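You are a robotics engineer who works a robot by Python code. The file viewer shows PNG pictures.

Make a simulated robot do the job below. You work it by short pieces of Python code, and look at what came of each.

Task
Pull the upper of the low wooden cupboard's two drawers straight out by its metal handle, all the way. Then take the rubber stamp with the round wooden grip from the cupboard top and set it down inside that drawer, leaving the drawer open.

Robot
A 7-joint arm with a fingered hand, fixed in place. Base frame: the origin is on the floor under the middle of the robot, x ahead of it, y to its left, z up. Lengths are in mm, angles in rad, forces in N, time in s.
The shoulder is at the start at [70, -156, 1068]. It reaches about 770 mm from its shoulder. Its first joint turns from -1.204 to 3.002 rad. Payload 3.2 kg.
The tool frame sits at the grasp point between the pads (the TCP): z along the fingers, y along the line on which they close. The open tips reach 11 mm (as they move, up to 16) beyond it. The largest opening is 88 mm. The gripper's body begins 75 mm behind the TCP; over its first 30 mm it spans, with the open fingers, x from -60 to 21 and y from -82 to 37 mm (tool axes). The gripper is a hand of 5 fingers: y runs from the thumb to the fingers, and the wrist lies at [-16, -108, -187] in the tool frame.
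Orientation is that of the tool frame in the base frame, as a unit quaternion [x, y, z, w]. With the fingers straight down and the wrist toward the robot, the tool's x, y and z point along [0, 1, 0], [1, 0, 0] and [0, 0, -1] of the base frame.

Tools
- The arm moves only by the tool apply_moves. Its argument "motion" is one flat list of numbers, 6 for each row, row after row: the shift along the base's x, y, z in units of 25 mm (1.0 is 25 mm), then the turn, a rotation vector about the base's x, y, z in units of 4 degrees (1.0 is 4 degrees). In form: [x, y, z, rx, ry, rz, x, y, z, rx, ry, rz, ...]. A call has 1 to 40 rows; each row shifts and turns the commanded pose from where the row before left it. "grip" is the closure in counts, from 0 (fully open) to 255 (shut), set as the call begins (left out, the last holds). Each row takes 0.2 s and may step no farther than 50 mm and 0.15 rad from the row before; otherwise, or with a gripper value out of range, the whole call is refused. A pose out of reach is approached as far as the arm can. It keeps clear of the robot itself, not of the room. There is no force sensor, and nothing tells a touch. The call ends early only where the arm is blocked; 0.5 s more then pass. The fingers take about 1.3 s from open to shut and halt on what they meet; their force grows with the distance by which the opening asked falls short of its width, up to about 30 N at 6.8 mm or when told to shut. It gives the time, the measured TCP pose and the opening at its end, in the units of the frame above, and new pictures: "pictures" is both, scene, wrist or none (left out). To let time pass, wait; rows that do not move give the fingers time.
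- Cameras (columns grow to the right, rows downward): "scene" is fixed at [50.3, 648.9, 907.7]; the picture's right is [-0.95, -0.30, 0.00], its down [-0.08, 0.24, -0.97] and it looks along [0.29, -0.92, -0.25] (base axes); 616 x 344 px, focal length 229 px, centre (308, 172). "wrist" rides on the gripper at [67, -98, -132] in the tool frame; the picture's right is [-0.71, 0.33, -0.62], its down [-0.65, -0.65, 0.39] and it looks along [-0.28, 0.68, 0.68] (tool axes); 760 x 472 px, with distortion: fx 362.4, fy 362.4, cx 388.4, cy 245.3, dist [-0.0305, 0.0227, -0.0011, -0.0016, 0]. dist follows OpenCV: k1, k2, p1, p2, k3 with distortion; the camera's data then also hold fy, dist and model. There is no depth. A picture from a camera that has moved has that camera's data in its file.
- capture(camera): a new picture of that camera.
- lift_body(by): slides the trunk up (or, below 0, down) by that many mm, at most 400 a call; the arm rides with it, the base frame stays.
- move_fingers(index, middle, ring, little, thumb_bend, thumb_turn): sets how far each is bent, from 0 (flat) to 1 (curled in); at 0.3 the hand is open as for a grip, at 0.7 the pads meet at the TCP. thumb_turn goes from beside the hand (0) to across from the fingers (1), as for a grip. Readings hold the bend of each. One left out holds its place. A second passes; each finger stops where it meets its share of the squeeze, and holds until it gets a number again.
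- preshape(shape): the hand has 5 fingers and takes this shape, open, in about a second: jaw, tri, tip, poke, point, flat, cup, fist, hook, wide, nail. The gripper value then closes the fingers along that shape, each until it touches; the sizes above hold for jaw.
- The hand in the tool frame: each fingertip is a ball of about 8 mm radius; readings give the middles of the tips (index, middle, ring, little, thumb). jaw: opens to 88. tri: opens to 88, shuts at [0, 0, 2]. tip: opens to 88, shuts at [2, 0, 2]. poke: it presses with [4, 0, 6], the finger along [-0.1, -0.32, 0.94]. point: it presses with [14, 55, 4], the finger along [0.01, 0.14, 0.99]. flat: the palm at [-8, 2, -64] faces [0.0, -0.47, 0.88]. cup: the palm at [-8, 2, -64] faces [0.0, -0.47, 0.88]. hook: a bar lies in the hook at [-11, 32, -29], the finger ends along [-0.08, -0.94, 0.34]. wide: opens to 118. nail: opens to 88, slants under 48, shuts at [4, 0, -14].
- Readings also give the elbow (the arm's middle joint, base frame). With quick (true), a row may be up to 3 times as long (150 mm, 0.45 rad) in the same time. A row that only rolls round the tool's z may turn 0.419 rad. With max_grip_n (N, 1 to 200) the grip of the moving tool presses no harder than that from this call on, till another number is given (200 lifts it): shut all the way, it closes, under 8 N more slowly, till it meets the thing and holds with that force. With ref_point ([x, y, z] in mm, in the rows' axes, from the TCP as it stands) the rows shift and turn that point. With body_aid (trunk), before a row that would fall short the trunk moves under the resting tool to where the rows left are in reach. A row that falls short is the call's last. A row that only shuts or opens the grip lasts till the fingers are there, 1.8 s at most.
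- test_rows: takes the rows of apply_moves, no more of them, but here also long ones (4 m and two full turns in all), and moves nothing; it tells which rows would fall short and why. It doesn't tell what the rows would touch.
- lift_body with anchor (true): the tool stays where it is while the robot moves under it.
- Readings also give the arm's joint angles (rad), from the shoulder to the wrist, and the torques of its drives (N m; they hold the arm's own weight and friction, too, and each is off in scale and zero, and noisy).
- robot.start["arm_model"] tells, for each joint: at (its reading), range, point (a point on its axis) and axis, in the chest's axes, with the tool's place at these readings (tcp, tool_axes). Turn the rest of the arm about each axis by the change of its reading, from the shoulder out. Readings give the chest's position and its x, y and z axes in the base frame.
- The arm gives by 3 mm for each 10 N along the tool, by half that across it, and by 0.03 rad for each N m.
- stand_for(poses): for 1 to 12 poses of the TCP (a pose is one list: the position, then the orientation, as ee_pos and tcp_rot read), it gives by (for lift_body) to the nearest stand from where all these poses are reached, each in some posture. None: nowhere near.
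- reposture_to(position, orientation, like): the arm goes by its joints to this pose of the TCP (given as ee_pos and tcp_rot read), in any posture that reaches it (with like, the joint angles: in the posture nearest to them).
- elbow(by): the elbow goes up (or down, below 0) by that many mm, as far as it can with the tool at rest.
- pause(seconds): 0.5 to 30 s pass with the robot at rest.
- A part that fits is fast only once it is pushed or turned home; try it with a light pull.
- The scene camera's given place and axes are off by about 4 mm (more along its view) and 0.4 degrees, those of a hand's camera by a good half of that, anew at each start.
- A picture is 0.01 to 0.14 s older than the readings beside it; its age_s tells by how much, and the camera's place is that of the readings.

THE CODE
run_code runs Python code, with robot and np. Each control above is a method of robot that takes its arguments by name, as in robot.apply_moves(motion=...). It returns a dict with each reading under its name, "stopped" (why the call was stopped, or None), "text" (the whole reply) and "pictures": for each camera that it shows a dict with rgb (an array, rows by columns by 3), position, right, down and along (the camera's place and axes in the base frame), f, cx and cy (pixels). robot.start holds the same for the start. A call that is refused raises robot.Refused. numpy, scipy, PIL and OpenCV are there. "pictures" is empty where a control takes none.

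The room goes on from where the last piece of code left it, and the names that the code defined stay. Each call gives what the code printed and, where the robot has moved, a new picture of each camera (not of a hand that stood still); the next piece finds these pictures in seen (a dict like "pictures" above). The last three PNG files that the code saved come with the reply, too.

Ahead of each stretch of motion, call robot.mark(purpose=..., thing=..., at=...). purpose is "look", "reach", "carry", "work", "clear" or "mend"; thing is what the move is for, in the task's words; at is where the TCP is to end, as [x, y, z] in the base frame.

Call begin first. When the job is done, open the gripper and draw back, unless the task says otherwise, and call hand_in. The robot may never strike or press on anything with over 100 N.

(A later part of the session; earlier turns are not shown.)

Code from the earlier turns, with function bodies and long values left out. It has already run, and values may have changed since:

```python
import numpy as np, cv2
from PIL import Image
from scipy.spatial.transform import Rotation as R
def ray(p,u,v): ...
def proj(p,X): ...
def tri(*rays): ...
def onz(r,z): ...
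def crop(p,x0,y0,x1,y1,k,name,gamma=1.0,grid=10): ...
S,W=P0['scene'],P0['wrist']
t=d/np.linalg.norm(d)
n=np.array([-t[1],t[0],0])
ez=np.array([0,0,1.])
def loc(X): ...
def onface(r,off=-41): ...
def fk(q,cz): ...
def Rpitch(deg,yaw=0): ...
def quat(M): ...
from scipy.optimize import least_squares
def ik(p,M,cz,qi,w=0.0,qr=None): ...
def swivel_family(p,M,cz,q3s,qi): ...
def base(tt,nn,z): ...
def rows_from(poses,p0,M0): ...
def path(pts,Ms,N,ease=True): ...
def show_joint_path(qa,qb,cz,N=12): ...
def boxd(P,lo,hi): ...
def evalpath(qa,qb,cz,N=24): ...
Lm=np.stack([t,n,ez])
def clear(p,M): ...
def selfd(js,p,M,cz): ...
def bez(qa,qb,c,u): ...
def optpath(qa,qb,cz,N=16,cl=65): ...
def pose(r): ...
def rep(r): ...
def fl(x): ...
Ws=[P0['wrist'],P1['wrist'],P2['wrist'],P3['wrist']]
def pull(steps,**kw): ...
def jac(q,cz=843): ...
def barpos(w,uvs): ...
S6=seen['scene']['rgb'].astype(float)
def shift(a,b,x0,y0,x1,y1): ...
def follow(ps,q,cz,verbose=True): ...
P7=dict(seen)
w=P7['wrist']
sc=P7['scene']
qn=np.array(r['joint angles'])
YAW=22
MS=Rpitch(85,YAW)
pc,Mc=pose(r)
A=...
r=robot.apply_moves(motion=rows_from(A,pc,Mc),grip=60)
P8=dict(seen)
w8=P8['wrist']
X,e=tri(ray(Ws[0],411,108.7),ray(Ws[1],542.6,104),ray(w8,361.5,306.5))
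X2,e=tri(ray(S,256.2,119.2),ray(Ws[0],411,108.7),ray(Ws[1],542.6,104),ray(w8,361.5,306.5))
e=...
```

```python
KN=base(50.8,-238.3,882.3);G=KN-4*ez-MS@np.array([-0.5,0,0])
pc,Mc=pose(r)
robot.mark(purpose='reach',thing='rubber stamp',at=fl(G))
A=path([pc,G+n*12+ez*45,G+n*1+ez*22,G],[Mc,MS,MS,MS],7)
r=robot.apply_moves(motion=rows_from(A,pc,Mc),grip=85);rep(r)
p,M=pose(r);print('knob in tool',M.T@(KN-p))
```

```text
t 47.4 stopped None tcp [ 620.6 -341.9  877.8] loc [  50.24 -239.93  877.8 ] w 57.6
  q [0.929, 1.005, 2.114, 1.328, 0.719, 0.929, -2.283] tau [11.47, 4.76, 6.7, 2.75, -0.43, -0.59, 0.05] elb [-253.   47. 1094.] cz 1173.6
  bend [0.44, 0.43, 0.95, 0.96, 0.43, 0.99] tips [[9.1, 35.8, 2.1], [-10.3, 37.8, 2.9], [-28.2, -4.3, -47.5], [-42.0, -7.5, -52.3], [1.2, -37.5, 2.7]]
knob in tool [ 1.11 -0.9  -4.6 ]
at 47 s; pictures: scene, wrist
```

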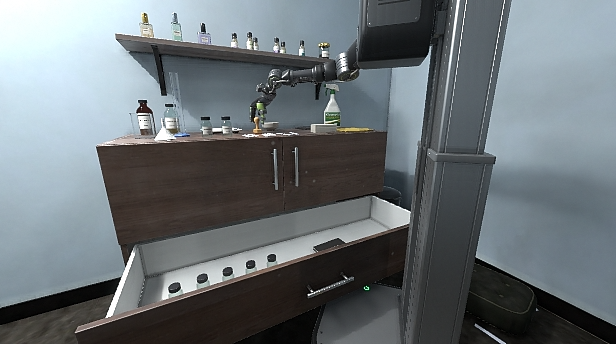

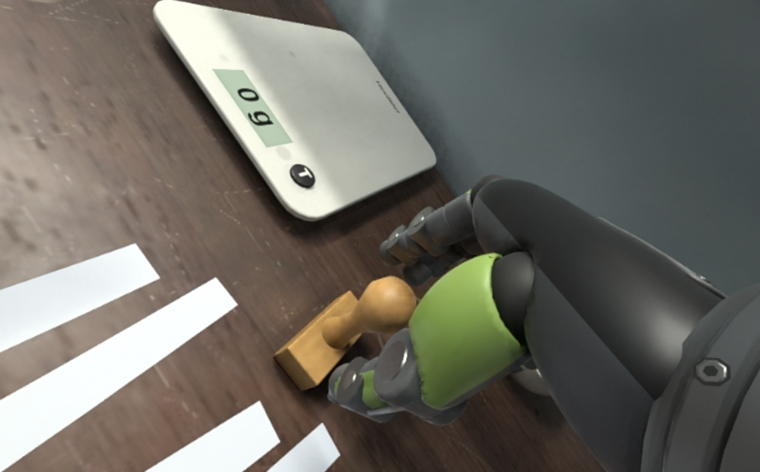

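```python
P9=dict(seen);print(proj(P9['wrist'],KN))
r=robot.apply_moves(motion=[0]*6,grip=255,max_grip_n=12);rep(r)
```

```text
[[386.21 303.62]]
t 49.3 stopped None tcp [ 621.  -341.6  877.5] loc [  50.74 -240.    877.5 ] w 13.3
  q [0.929, 1.002, 2.114, 1.326, 0.719, 0.929, -2.285] tau [11.13, 4.49, 6.28, 2.41, -0.29, -0.47, 0.01] elb [-253.   47. 1094.] cz 1173.6
  bend [0.66, 0.64, 0.95, 0.96, 0.62, 1.0] tips [[9.4, 10.1, 1.5], [-9.4, 12.0, 3.5], [-28.2, -4.3, -47.5], [-42.0, -7.5, -52.3], [-0.8, -23.5, 2.7]]
at 49 s; pictures: scene, wrist
```

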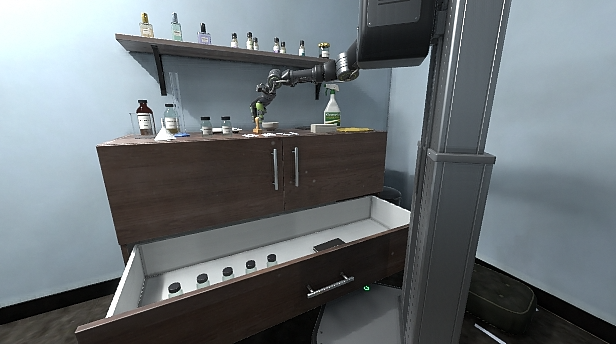

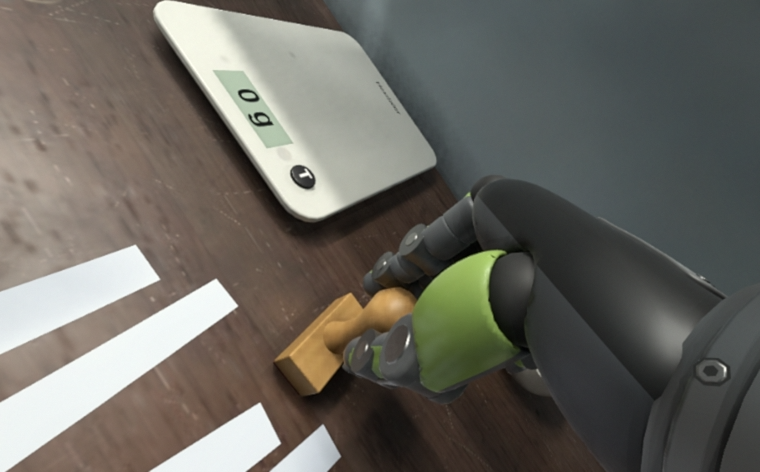

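```python
P10=dict(seen);pg,Mg2=pose(r)
robot.mark(purpose='carry',thing='rubber stamp',at=fl(base(0,90,368)))
A=[(pg+ez*a+n*b,Mg2) for a,b in ((6,0),(20,1),(38,8),(52,22),(58,36))]
r=robot.apply_moves(motion=rows_from(A,pg,Mg2));rep(r)
```

```text
t 50.9 stopped None tcp [ 594.  -316.8  934.6] loc [  48.99 -203.38  934.6 ] w 12.9
  q [0.983, 1.136, 2.119, 1.597, 0.759, 1.094, -2.203] tau [11.45, 3.88, 7.35, 1.84, -0.38, -0.51, -0.04] elb [-279.   48. 1117.] cz 1173.6
  bend [0.67, 0.65, 1.0, 1.0, 0.6, 1.0] tips [[10.2, 11.1, 1.8], [-9.2, 12.6, 3.7], [-28.1, -4.4, -55.1], [-40.9, -7.4, -58.8], [-0.5, -21.0, 3.1]]
at 51 s; pictures: scene, wrist
```

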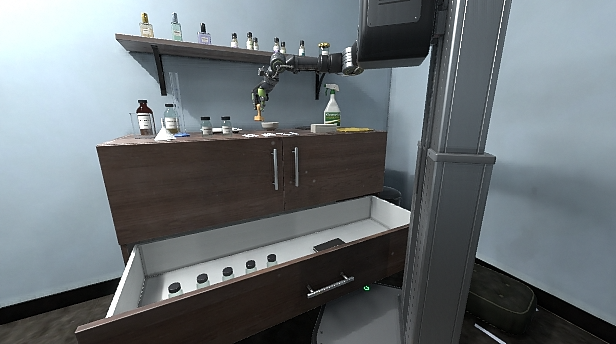

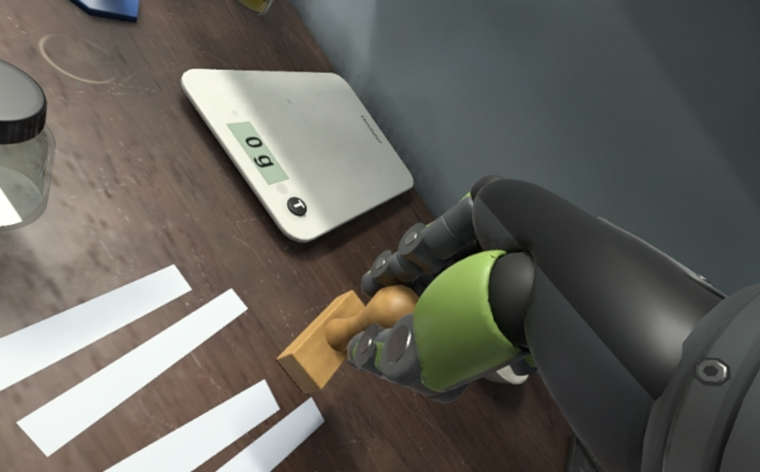

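```python
P11=dict(seen)
crop(P9['wrist'],260,260,430,410,6,'a.png',0.9);crop(P11['wrist'],260,260,430,410,6,'b.png',0.9);crop(P11['scene'],235,70,295,140,14,'c.png',0.9)
```

```text
at 51 s; pictures: a.png, b.png, c.png
```

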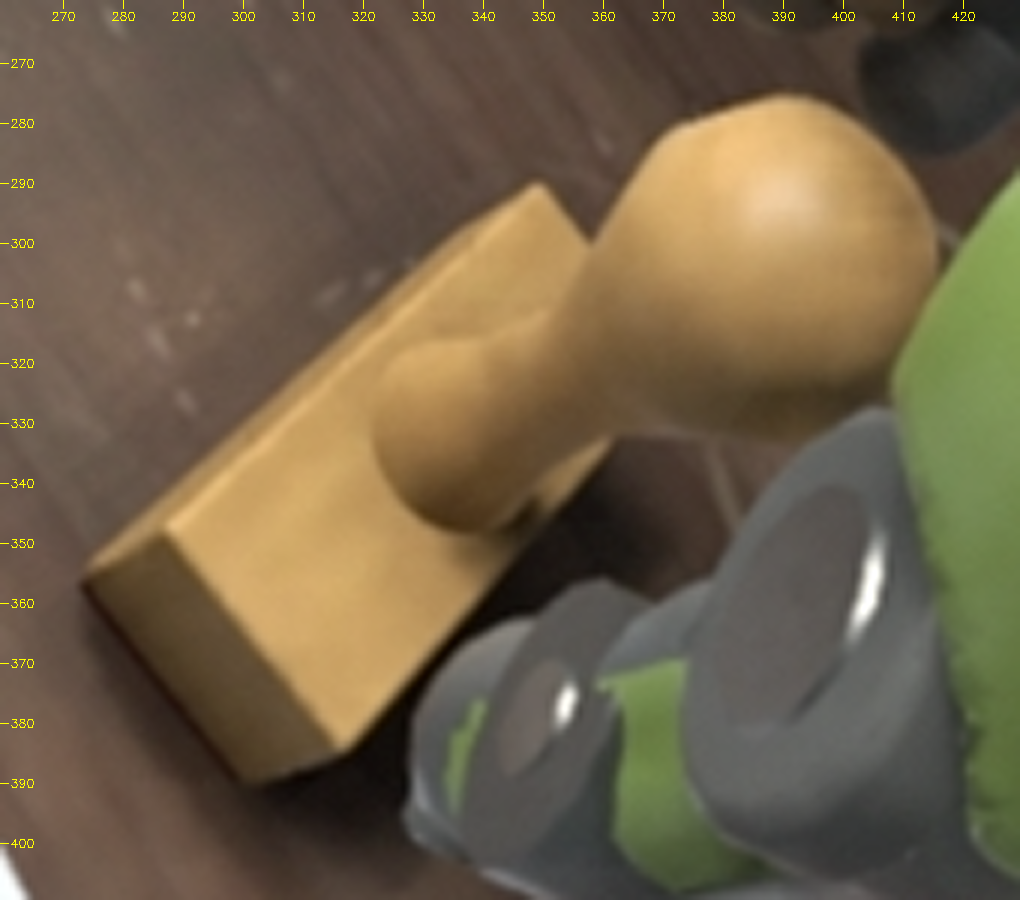

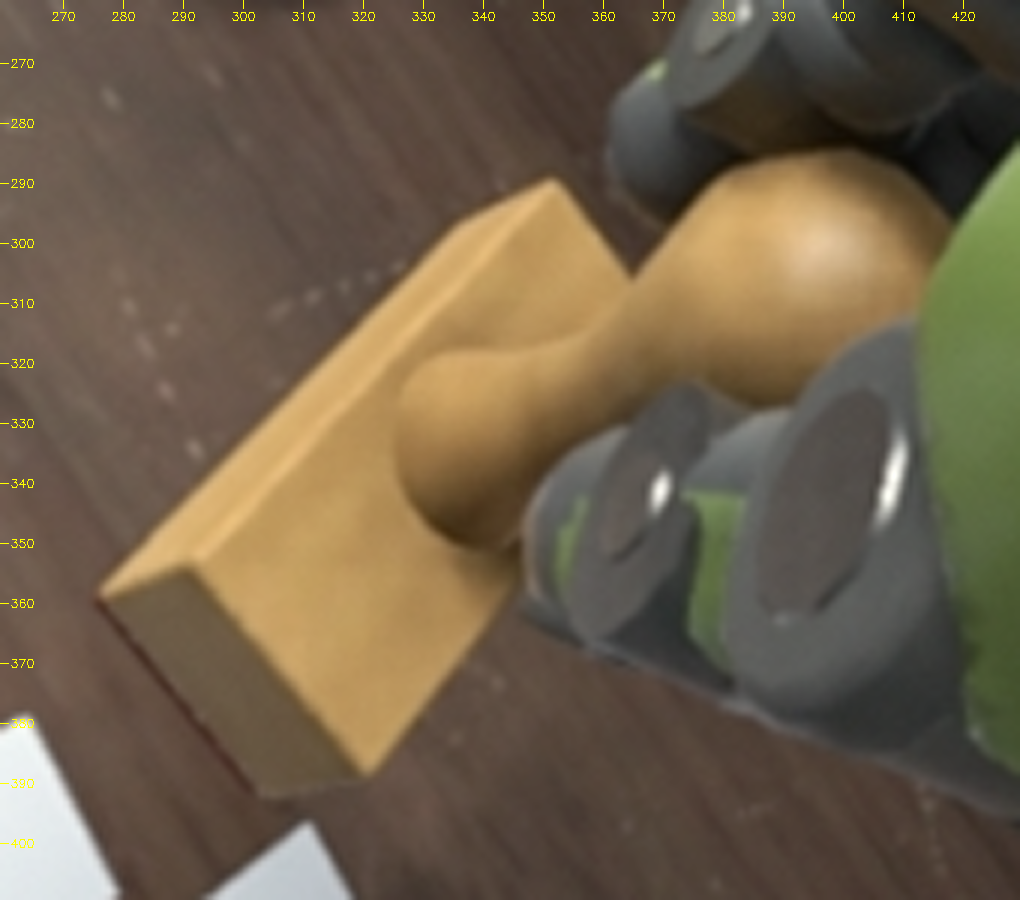

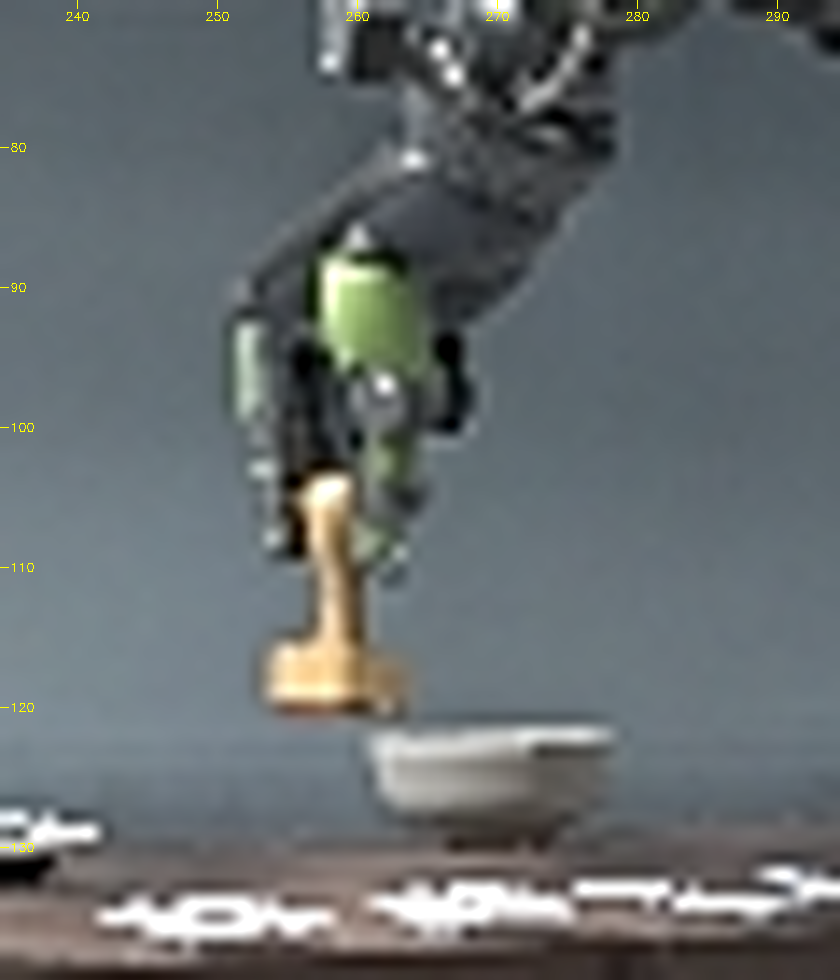

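```python
w9=P9['wrist'];w11=P11['wrist']
mod=np.array([onz(ray(w9,*uv),z) for uv,z in [((287.3,347.3),836),((317,384.5),836),((349,290),836),((273.3,355.5),819),((300.5,390.5),819),((388,304),882.3)]])
print([loc(m).round(1) for m in mod])
ob=np.array([(291.5,353.3),(321,389),(351.5,289.3),(275.7,358.5),(302.5,392.5),(395.5,312.5)])
pc,Mc=pose(r);B0=np.array([mod[5][0],mod[5][1],815.])
def res(x):
    X=(mod-B0)@R.from_rotvec(x[3:]).as_matrix().T+B0+(pc-pg)+x[:3]
    return np.r_[(proj(w11,X)-ob).ravel(),x[:3]*0.2]
so=least_squares(res,np.zeros(6));print('shift',Lm@so.x[:3],'rot deg',Lm@np.degrees(so.x[3:]),so.fun)
qn=np.array(r['joint angles'])
for y2 in (22,10):
    ME=R.from_rotvec(ez*np.radians(y2-YAW)).as_matrix()@Mg2
    A=path([pc,base(50,-110,935),base(48,0,922),base(40,85,865),base(20,118,770),base(2,112,690)],[Mc,Mg2,Mg2,Mg2,ME,ME],20)
    A2=A+[(base(0,100,690-k*20),ME) for k in range(1,4)]
    print(y2,robot.test_rows(motion=rows_from(A2,pc,Mc))['text'].split('\n')[0][:200])
follow(A2,qn,1173)
```

```text
[array([  58.8, -210.8,  836. ]), array([  35. , -213.2,  836. ]), array([  64.4, -266.4,  836. ]), array([  58.5, -211.7,  819. ]), array([  35. , -213.6,  819. ]), array([  50.1, -239.2,  882.3])]
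shift [1.3  0.   0.44] rot deg [-0.78 -4.28  2.98] [-0.23 -0.55 -0.07  0.19 -0.32  0.04  0.   -0.08  0.55  0.2   0.06  0.24  0.18  0.18  0.09]
22 every row is in reach
10 every row is in reach
   [  49. -191.  935.] [ 0.97  1.16  2.12  1.66  0.75  1.11 -2.16] e0 cl 103 elb [-287.   48. 1117.]
   [  49. -175.  935.] [ 0.95  1.19  2.11  1.73  0.73  1.13 -2.11] e0 cl 103 elb [-293.   50. 1118.]
   [  50. -156.  935.] [ 0.94  1.21  2.11  1.81  0.72  1.16 -2.05] e0 cl 104 elb [-299.   51. 1120.]
   [  50. -133.  935.] [ 0.92  1.24  2.11  1.9   0.69  1.2  -1.99] e0 cl 104 elb [-305.   53. 1122.]
   [  50. -108.  935.] [ 0.91  1.26  2.1   2.    0.67  1.25 -1.92] e0 cl 104 elb [-309.   55. 1124.]
   [ 50. -81. 934.] [ 0.89  1.27  2.09  2.1   0.64  1.3  -1.85] e0 cl 103 elb [-313.   56. 1124.]
   [ 49. -52. 932.] [ 0.88  1.28  2.08  2.2   0.61  1.36 -1.78] e0 cl 104 elb [-315.   57. 1123.]
   [ 49. -22. 928.] [ 0.85  1.27  2.06  2.29  0.56  1.42 -1.7 ] e0 cl 107 elb [-314.   58. 1120.]
   [ 48.   9. 919.] [ 0.83  1.25  2.03  2.36  0.5   1.49 -1.63] e0 cl 98 elb [-311.   58. 1113.]
   [ 46.  39. 905.] [ 0.79  1.21  1.98  2.42  0.41  1.55 -1.55] e0 cl 85 elb [-305.   59. 1102.]
   [ 43.  65. 886.] [ 0.74  1.16  1.91  2.45  0.31  1.6  -1.49] e0 cl 70 elb [-298.   61. 1088.]
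   [ 40.  87. 863.] [ 0.68  1.1   1.84  2.44  0.19  1.63 -1.43] e0 cl 63 elb [-293.   65. 1073.]
   [ 34. 102. 836.] [ 0.63  1.03  1.78  2.4   0.09  1.68 -1.34] e0 cl 61 elb [-283.   72. 1054.]
   [ 29. 112. 809.] [ 0.58  0.97  1.73  2.33  0.02  1.71 -1.26] e0 cl 42 elb [-277.   79. 1039.]
   [ 23. 117. 783.] [ 0.53  0.92  1.7   2.25 -0.03  1.71 -1.18] e0 cl 37 elb [-273.   86. 1027.]
   [ 17. 118. 758.] [ 0.5   0.9   1.67  2.18 -0.07  1.68 -1.13] e0 cl 39 elb [-272.   92. 1020.]
   [ 12. 118. 736.] [ 0.48  0.88  1.65  2.12 -0.1   1.63 -1.1 ] e0 cl 38 elb [-273.   95. 1016.]
   [  8. 116. 718.] [ 0.46  0.87  1.63  2.06 -0.13  1.58 -1.08] e0 cl 36 elb [-273.   98. 1012.]
   [  5. 114. 702.] [ 0.45  0.86  1.62  2.   -0.15  1.54 -1.05] e0 cl 34 elb [-273.  101. 1009.]
   [  2. 112. 690.] [ 0.44  0.85  1.61  1.96 -0.16  1.51 -1.04] e0 cl 33 elb [-272.  103. 1007.]
   [ -0. 100. 670.] [ 0.44  0.84  1.61  1.87 -0.17  1.44 -1.02] e0 cl 21 elb [-270.  105. 1004.]
   [ -0. 100. 650.] [ 0.42  0.79  1.6   1.78 -0.19  1.39 -0.99] e0 cl 21 elb [-264.  111.  997.]
   [ -0. 100. 630.] [ 0.41  0.75  1.59  1.69 -0.2   1.35 -0.97] e0 cl 21 elb [-257.  117.  989.]
at 51 s; pictures: scene, wrist
```

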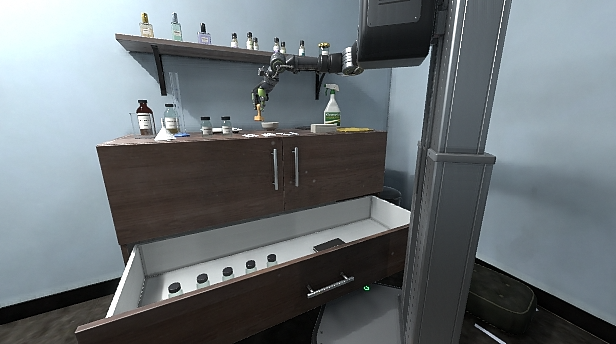

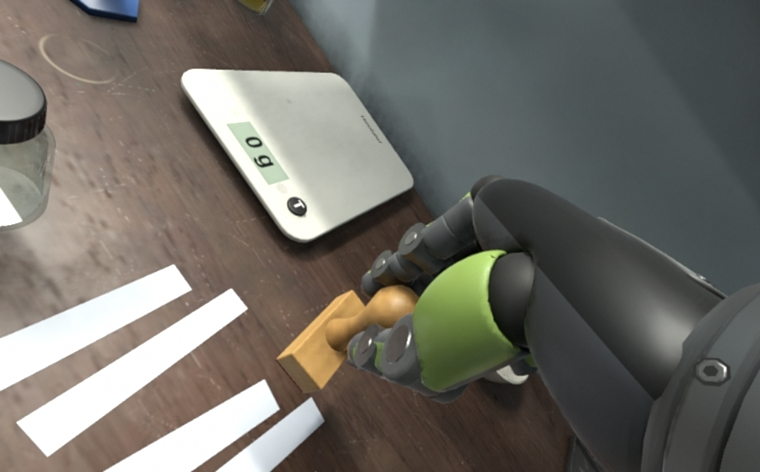

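```python
tilt=R.from_rotvec(so.x[3:]).apply(ez);ax=np.cross(tilt,ez);Rc=R.from_rotvec(ax/np.linalg.norm(ax)*np.arcsin(np.linalg.norm(ax))).as_matrix()
ML=Rc@Mc
ME=R.from_rotvec(ez*np.radians(-10)).as_matrix()@ML
# stamp sole centre in the tool frame
SOLE=Mc.T@(B0+(pc-pg)+so.x[:3]-pc);print('sole',SOLE,'below tcp',Lm@(ME@SOLE))
A=path([pc,base(50,-110,935),base(48,0,925),base(40,85,868),base(20,115,770),base(3,105,690)],[Mc,ML,ML,ML,ME,ME],22)
print(robot.test_rows(motion=rows_from(A,pc,Mc))['text'].split('\n')[0][:200])
r=robot.apply_moves(motion=rows_from(A,pc,Mc));rep(r)
```

```text
sole [ 1.08 -6.19 61.75] below tcp [ -3.68   2.22 -61.92]
every row is in reach
t 55.7 stopped None tcp [ 347.  -130.5  690.9] loc [  4.47 102.78 690.9 ] w 14.9
  q [0.485, 0.859, 1.618, 1.953, -0.073, 1.496, -1.141] tau [6.53, 2.85, 4.02, 4.42, -0.52, 0.34, -0.02] elb [-269.   96. 1011.] cz 1172.2
  bend [0.69, 0.66, 1.0, 1.0, 0.6, 1.0] tips [[8.5, 10.9, 1.1], [-10.1, 11.9, 3.1], [-28.4, -2.9, -56.5], [-41.8, -6.1, -60.2], [-0.5, -21.0, 3.1]]
at 56 s; pictures: scene, wrist
```

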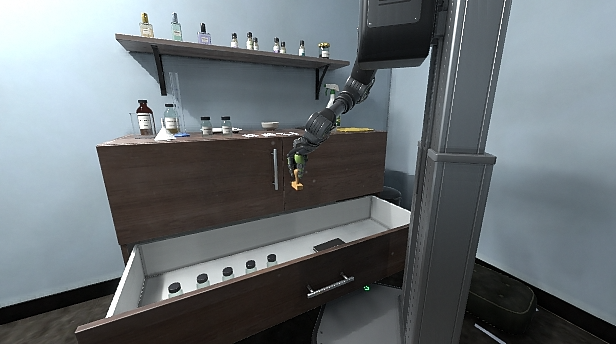

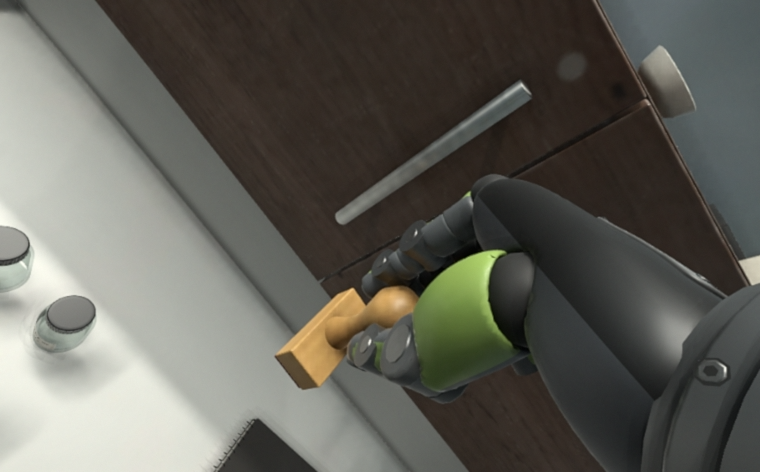

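```python
P12=dict(seen)
r=robot.lift_body(by=-270);rep(r)
```

```text
t 59.6 stopped None tcp [ 344.9 -130.8  421.6] loc [  2.77 104.05 421.6 ] w 14.3
  q [0.471, 0.86, 1.634, 1.957, -0.079, 1.497, -1.148] tau [6.15, 2.27, 3.83, 4.32, -0.64, 0.33, 0.04] elb [-269.  100.  739.] cz 903.3
  bend [0.68, 0.66, 1.0, 1.0, 0.6, 1.0] tips [[8.5, 10.9, 1.1], [-10.1, 11.9, 3.1], [-28.7, -2.1, -56.5], [-42.1, -5.1, -59.7], [-0.5, -21.0, 3.1]]
at 60 s; pictures: scene, wrist
```

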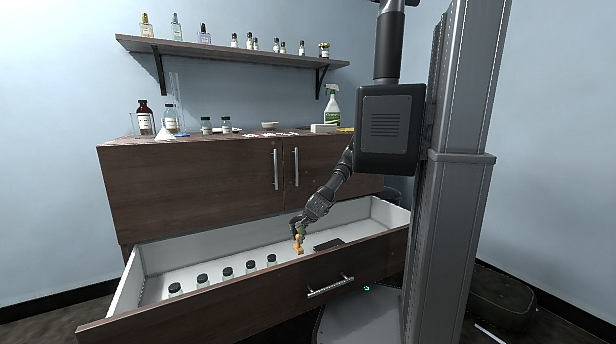

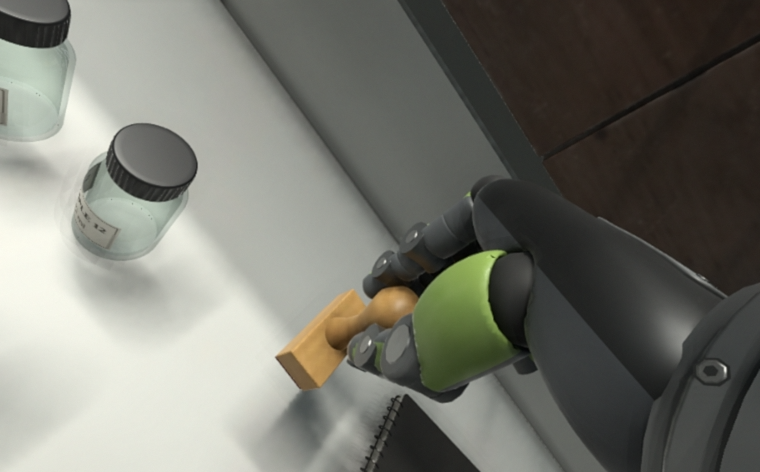

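```python
P13=dict(seen);w13=P13['wrist'];w12=P12['wrist'];w7=P7['wrist']
def edge_pts(w,a,b,N=25,hw=7):
    g=cv2.GaussianBlur(w['rgb'].astype(np.float32).mean(2),(0,0),0.8);a=np.array(a,float);b=np.array(b,float)
    d=(b-a)/np.linalg.norm(b-a);nn=np.array([-d[1],d[0]]);out=[]
    from scipy.ndimage import map_coordinates
    ss=np.arange(-hw,hw+.01,0.25)
    for u in np.linspace(0,1,N):
        c=a+(b-a)*u;prof=np.mean([map_coordinates(g,[(c[1]+ss*nn[1]+k*d[1]),(c[0]+ss*nn[0]+k*d[0])],order=1) for k in range(-3,4)],0)
        out.append(c+ss[np.argmin(prof)]*nn)
    return np.array(out)
E=[(w7,edge_pts(w7,(200,172),(370,315))),(w12,edge_pts(w12,(100,85),(270,300))),(w13,edge_pts(w13,(232,15),(385,222)))]
def res(x):
    o=base(0,x[0],x[1]);d=t+x[2]*n;rr=[]
    for w_,pts_ in E:
        for uv in pts_:
            a,b=ray(w_,*uv);c_=np.cross(b,d);rr.append((a-o)@c_/np.linalg.norm(c_))
    return np.array(rr)
f=least_squares(res,[-80,302,0],loss='soft_l1');print('back edge n,z',f.x,np.abs(f.fun).reshape(3,-1).mean(1))
X,e=tri(ray(w7,316.5,324),ray(w12,256,418.5),ray(w13,405,394));print('notebook corner',loc(X),e)
X,e=tri(ray(w7,202,248.5),ray(w12,71.5,312.5),ray(w13,155,155));print('vial cap',loc(X),e)
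crop(w13,260,260,430,410,6,'b.png',0.9);crop(w13,330,330,600,472,4,'a.png',0.8,20)
```

```text
back edge n,z [-82.75 307.99   0.  ] [0.37 0.19 0.09]
notebook corner [-101.22   45.68  318.62] [0.7, 0.7, 0.8]
vial cap [120.4  124.18 383.16] [1.3, 0.2, 1.1]
at 60 s; pictures: b.png, a.png
```

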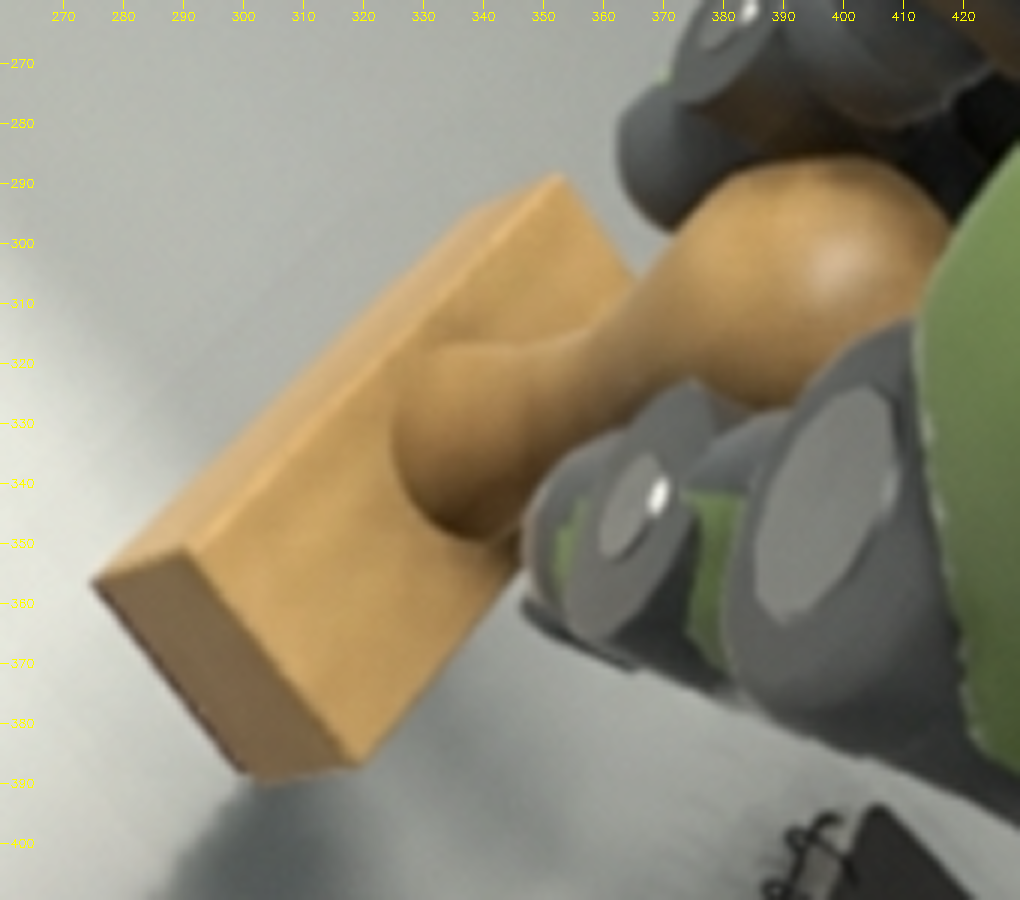

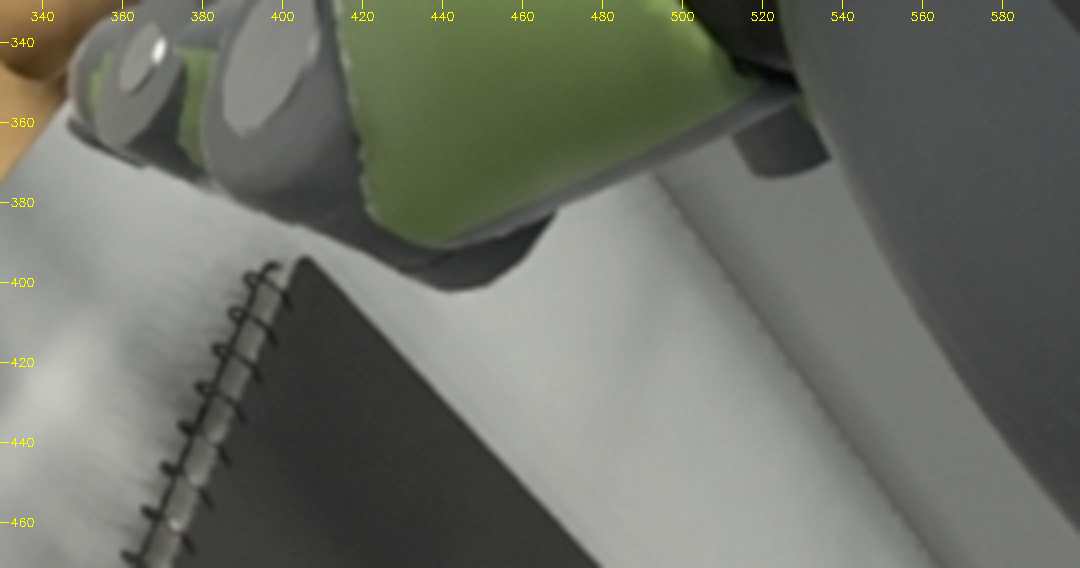

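```python
pc,Mc=pose(r)
tgt=base(2,90,372)
robot.mark(purpose='carry',thing='rubber stamp',at=fl(base(2,90,368)))
A=[(pc+(tgt-pc)*np.array([min(1,u*1.3),min(1,u*1.3),u]),Mc) for u in (0.15,0.4,0.65,0.83,0.94,1.0)]
r=robot.apply_moves(motion=rows_from(A,pc,Mc),pictures='wrist');rep(r)
def stampshift(a,b):
    m=np.zeros(a.shape[:2],np.uint8);cv2.fillPoly(m,[np.array([(270,355),(350,283),(368,305),(340,355),(320,392),(298,396)])],255)
    fa=np.clip(a[...,0].astype(np.float32)-a[...,2],0,None)[270:410,260:380];fb=np.clip(b[...,0].astype(np.float32)-b[...,2],0,None)[270:410,260:380]
    fa=cv2.GaussianBlur((fa>25).astype(np.float32),(0,0),1);fb=cv2.GaussianBlur((fb>25).astype(np.float32),(0,0),1)
    w_=np.eye(2,3,dtype=np.float32);cv2.findTransformECC(fa,fb,w_,cv2.MOTION_TRANSLATION);return w_[:,2]
wa=r['pictures']['wrist'];print(stampshift(w13['rgb'],wa['rgb']))
crop(wa,240,260,430,430,6,'b.png',0.9)
```

```text
t 61.8 stopped None tcp [ 355.4 -140.8  370.3] loc [  3.2   89.56 370.3 ] w 14.3
  q [0.469, 0.775, 1.59, 1.723, -0.103, 1.353, -1.094] tau [6.73, 1.85, 3.7, 3.95, -0.53, 0.44, -0.02] elb [-254.  109.  727.] cz 903.4
  bend [0.68, 0.66, 1.0, 1.0, 0.6, 1.0] tips [[8.5, 10.9, 1.1], [-10.1, 11.9, 3.1], [-28.7, -2.1, -56.5], [-42.1, -5.1, -59.7], [-0.5, -21.0, 3.1]]
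[0.06 0.23]
at 62 s; pictures: scene, wrist, b.png
```

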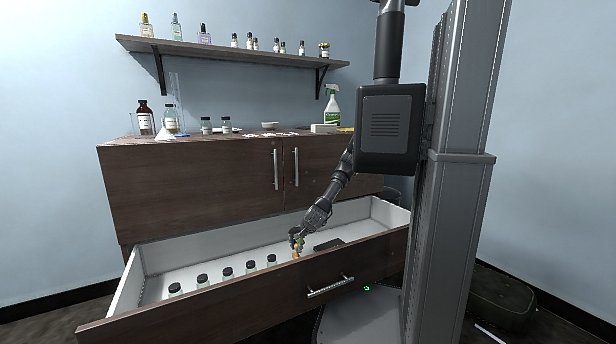

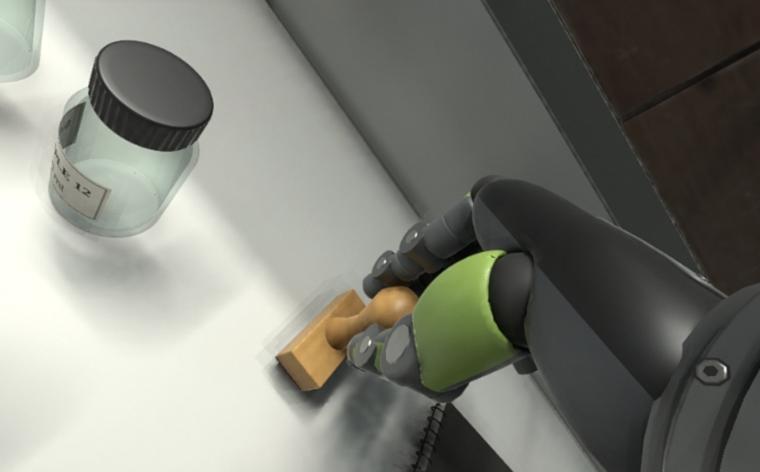

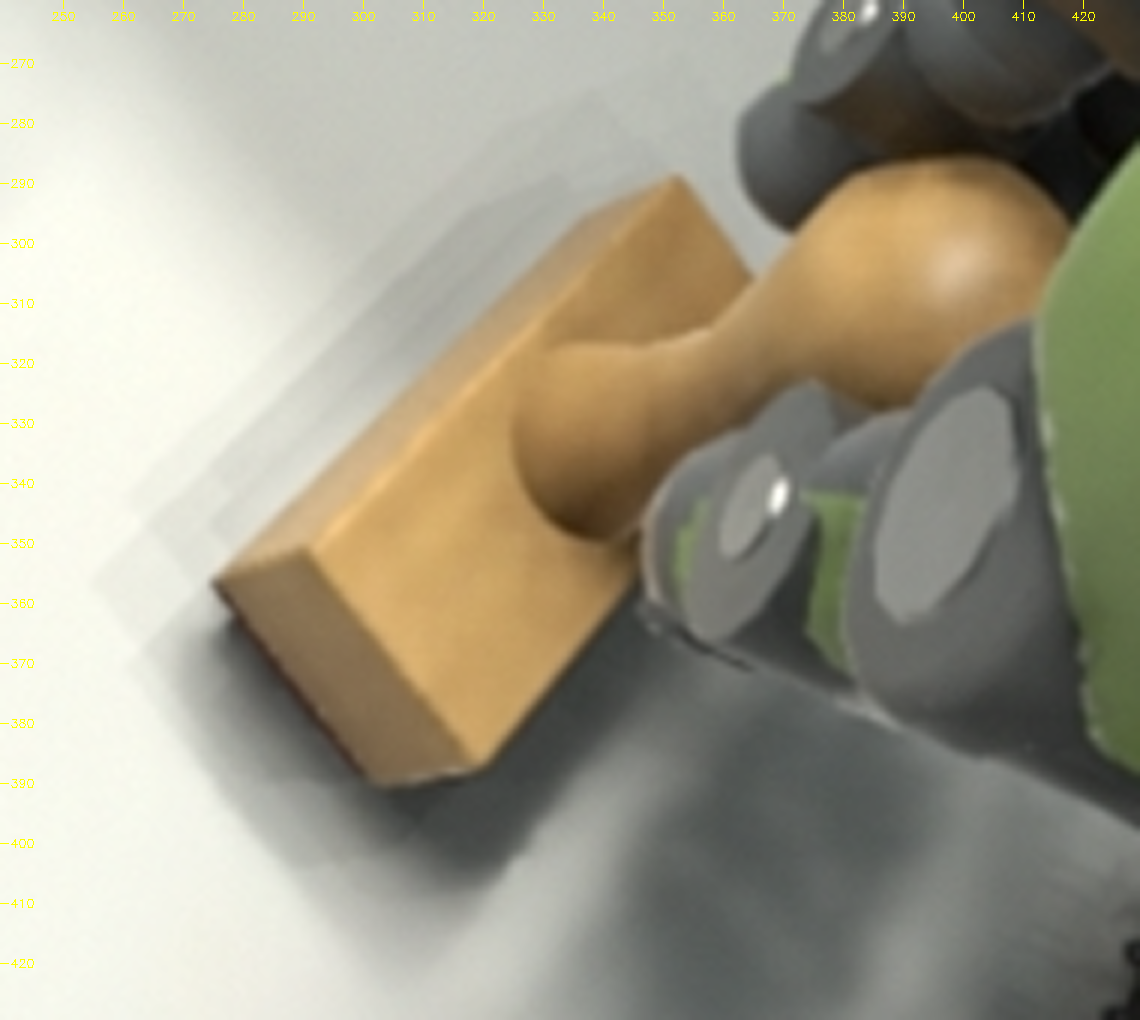

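```python
for k in range(3):
    z0=r['ee_pos'][2]
    r=robot.apply_moves(motion=[0,0,-2.5/25,0,0,0],pictures='wrist');rep(r)
    sh=stampshift(wa['rgb'],r['pictures']['wrist']['rgb']);print('shift',sh,'dz',r['ee_pos'][2]-z0)
    if np.linalg.norm(sh)>0.6: break
crop(r['pictures']['wrist'],240,260,430,430,6,'b.png',0.9)
```

```text
t 62.3 stopped None tcp [ 356.4 -140.7  367.2] loc [  3.98  88.92 367.2 ] w 14.3
  q [0.469, 0.77, 1.588, 1.71, -0.105, 1.346, -1.091] tau [5.94, 1.97, 3.61, 4.05, -0.59, 0.44, 0.03] elb [-255.  109.  724.] cz 903.4
  bend [0.68, 0.66, 1.0, 1.0, 0.6, 1.0] tips [[8.5, 10.9, 1.1], [-10.1, 11.9, 3.1], [-28.7, -2.1, -56.5], [-42.1, -5.1, -59.7], [-0.5, -21.0, 3.1]]
shift [ 0.1  -0.11] dz -3.1000000000000227
t 62.9 stopped None tcp [ 356.6 -143.2  365.5] loc [  2.36  87.01 365.5 ] w 14.3
  q [0.468, 0.764, 1.585, 1.698, -0.106, 1.339, -1.086] tau [5.74, 1.86, 3.37, 3.86, -0.65, 0.38, 0.05] elb [-252.  109.  727.] cz 903.4
  bend [0.68, 0.66, 1.0, 1.0, 0.6, 1.0] tips [[8.5, 10.9, 1.1], [-10.1, 11.9, 3.1], [-28.7, -2.1, -56.5], [-42.1, -5.1, -59.7], [-0.5, -21.0, 3.1]]
shift [ 0.41 -0.29] dz -1.6999999999999886
t 63.4 stopped None tcp [ 356.9 -142.   363.3] loc [  3.42  87.65 363.3 ] w 14.3
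  q [0.468, 0.759, 1.585, 1.689, -0.108, 1.335, -1.084] tau [5.36, 2.03, 2.47, 3.16, -0.08, 0.22, 0.0] elb [-256.  110.  724.] cz 903.5
  bend [0.68, 0.66, 1.0, 1.0, 0.6, 1.0] tips [[8.5, 10.9, 1.1], [-10.1, 11.9, 3.1], [-28.7, -2.1, -56.5], [-42.1, -5.1, -59.7], [-0.5, -21.0, 3.1]]
shift [0.1 0.4] dz -2.1999999999999886
at 63 s; pictures: scene, wrist, b.png
```

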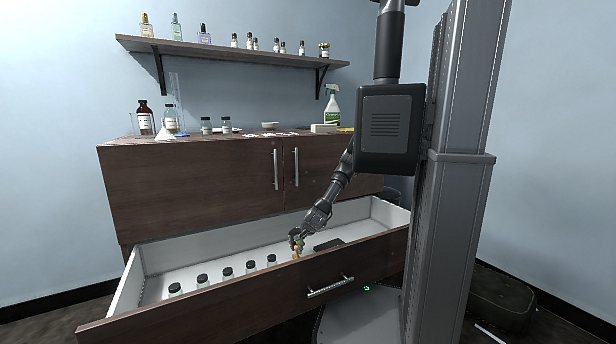

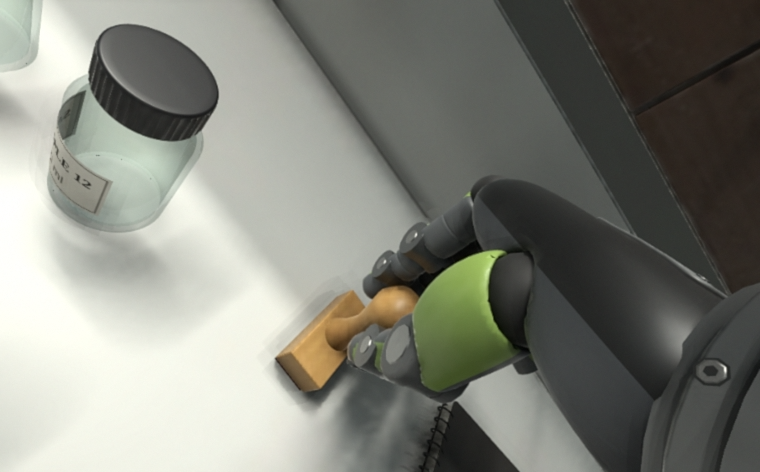

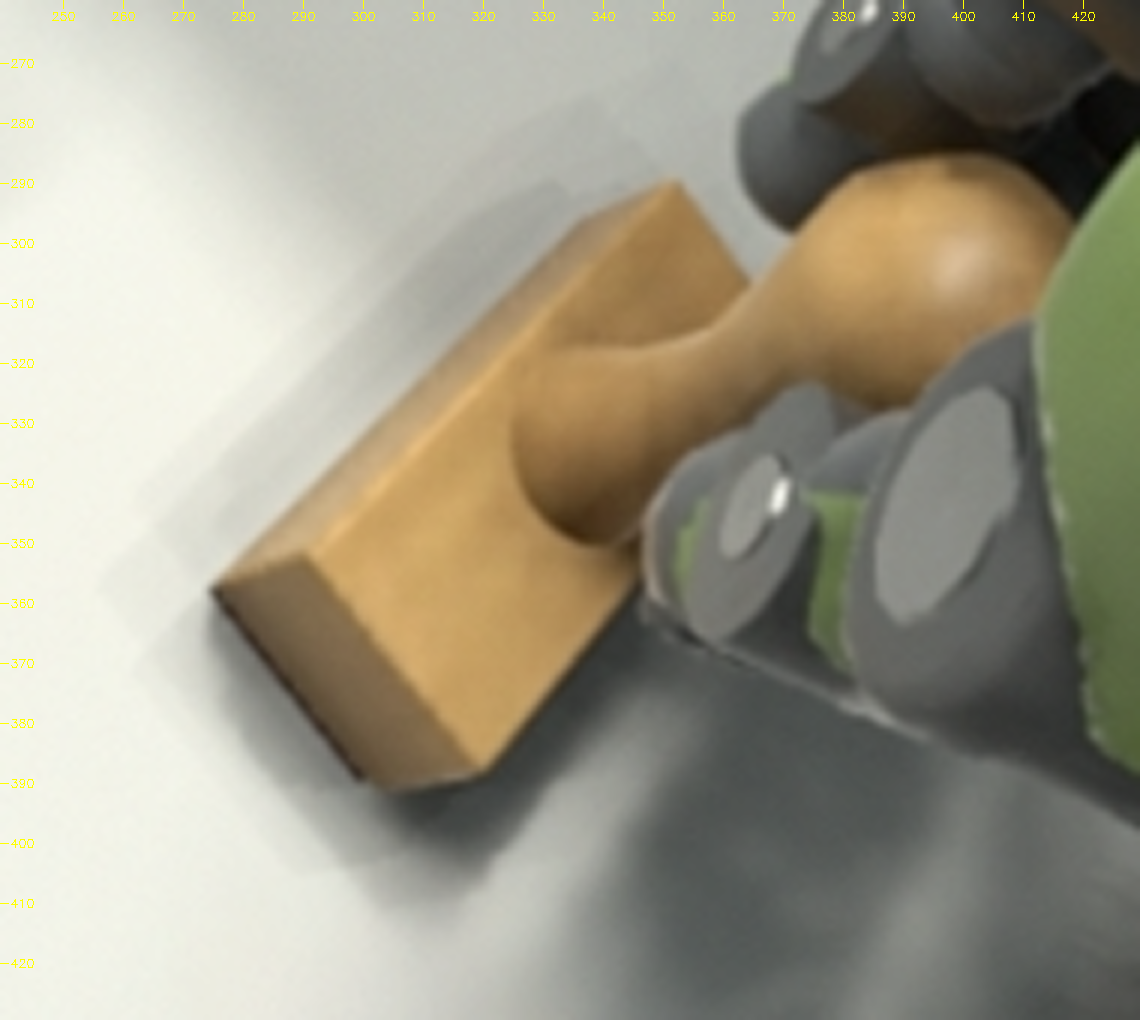

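```python
pc,Mc=pose(r)
robot.mark(purpose='clear',thing='rubber stamp',at=fl(base(3,130,600)))
r=robot.apply_moves(motion=[0]*6,grip=85,pictures='wrist');rep(r)
```

```text
t 65.1 stopped None tcp [ 357.  -141.7  361.9] loc [  3.7   87.79 361.9 ] w 55.0
  q [0.468, 0.759, 1.583, 1.684, -0.11, 1.33, -1.08] tau [6.31, 2.43, 3.56, 4.04, -0.54, 0.45, 0.01] elb [-252.  110.  727.] cz 903.4
  bend [0.46, 0.44, 0.95, 0.97, 0.44, 0.99] tips [[9.4, 32.6, 2.5], [-9.2, 36.2, 3.3], [-28.7, -3.8, -46.8], [-41.9, -6.0, -53.0], [-0.6, -38.5, 2.5]]
at 65 s; pictures: scene, wrist
```

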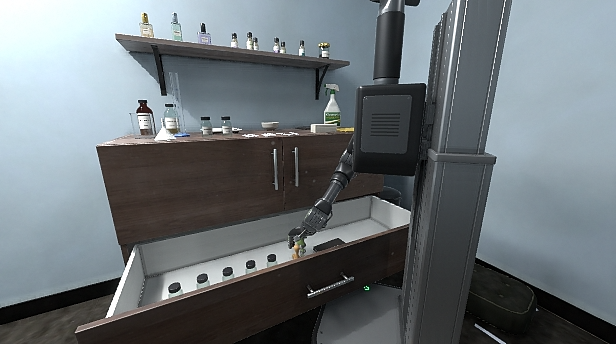

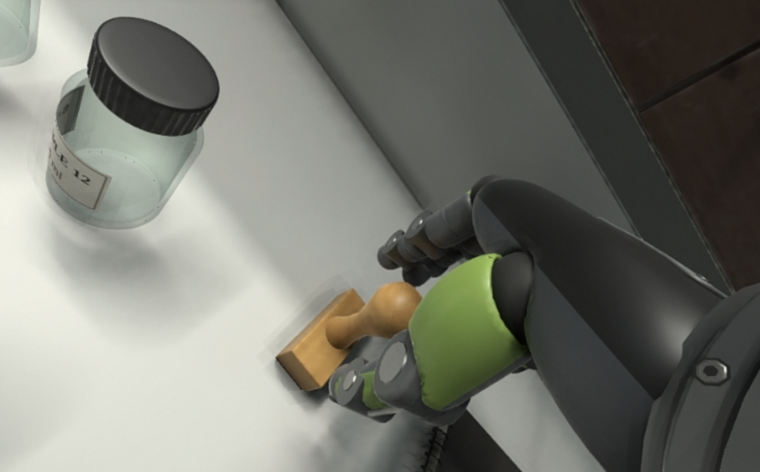

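```python
pc,Mc=pose(r)
A=path([pc,base(3.7,88,420),base(5,105,500),base(10,135,570)],[Mc]*4,9)
x=robot.test_rows(motion=rows_from(A,pc,Mc))['text'].split('\n')[0];print(x)
if 'every row' in x:
    robot.mark(purpose='clear',thing='rubber stamp',at=fl(A[-1][0]))
    r=robot.apply_moves(motion=rows_from(A,pc,Mc),grip=0,pictures='both');rep(r)
    sc2=r['pictures']['scene']
    print('drawer shift vs end stop',shift(S6,sc2['rgb'].astype(float),72,270,220,340))
    Image.fromarray(np.vstack([cv2.resize(p_['rgb'][70:344,70:430],None,fx=3,fy=3,interpolation=cv2.INTER_CUBIC)[:260 if i==0 else None] for i,p_ in enumerate((S,sc2))])).save('a.png')
```

```text
every row is in reach
t 67.5 stopped None tcp [ 326.9 -103.5  571.3] loc [  9.18 136.11 571.3 ] w 87.7
  q [0.593, 0.939, 1.763, 2.45, 0.11, 1.922, -1.274] tau [6.34, 1.5, 3.99, 4.5, -0.57, 0.33, 0.0] elb [-272.   80.  765.] cz 903.5
  bend [0.3, 0.3, 0.95, 0.97, 0.3, 0.98] tips [[9.8, 50.0, -1.5], [-10.0, 50.5, 4.1], [-28.7, -3.8, -46.8], [-41.9, -6.0, -53.0], [0.0, -53.7, 2.3]]
drawer shift vs end stop [-0.01  0.01]
at 67 s; pictures: scene, wrist, a.png
```

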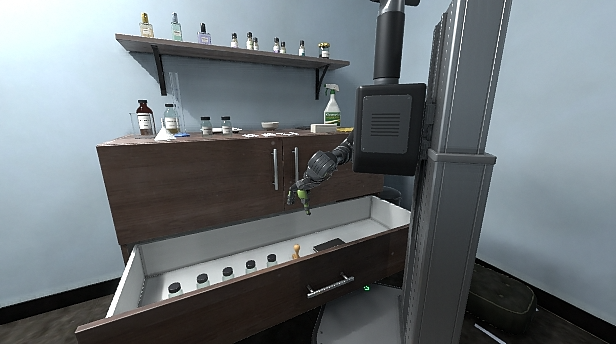

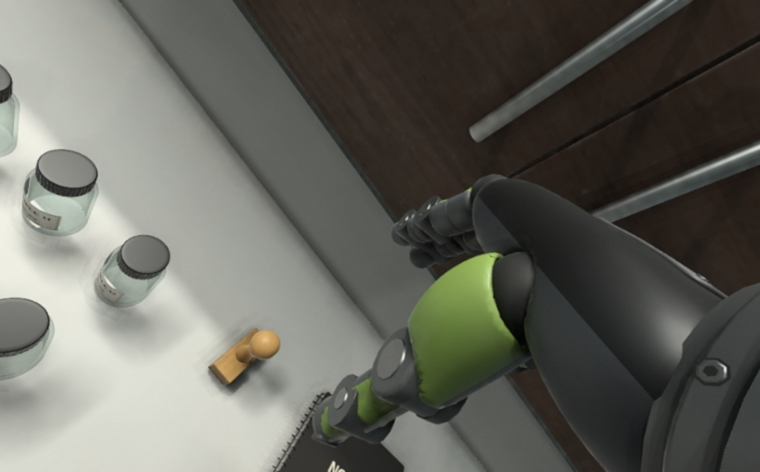

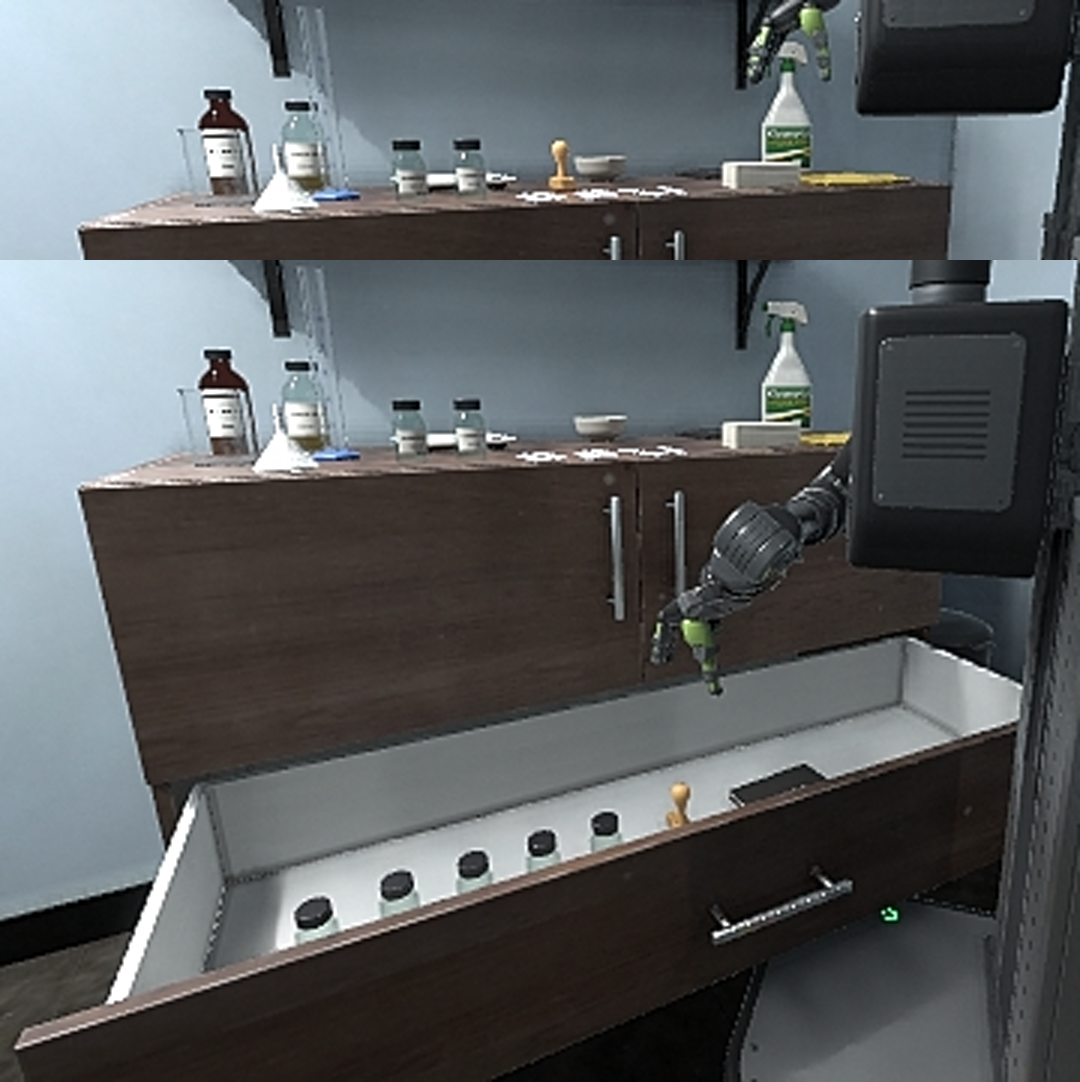

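Request:
hand_in()

```text
Handed in.
```

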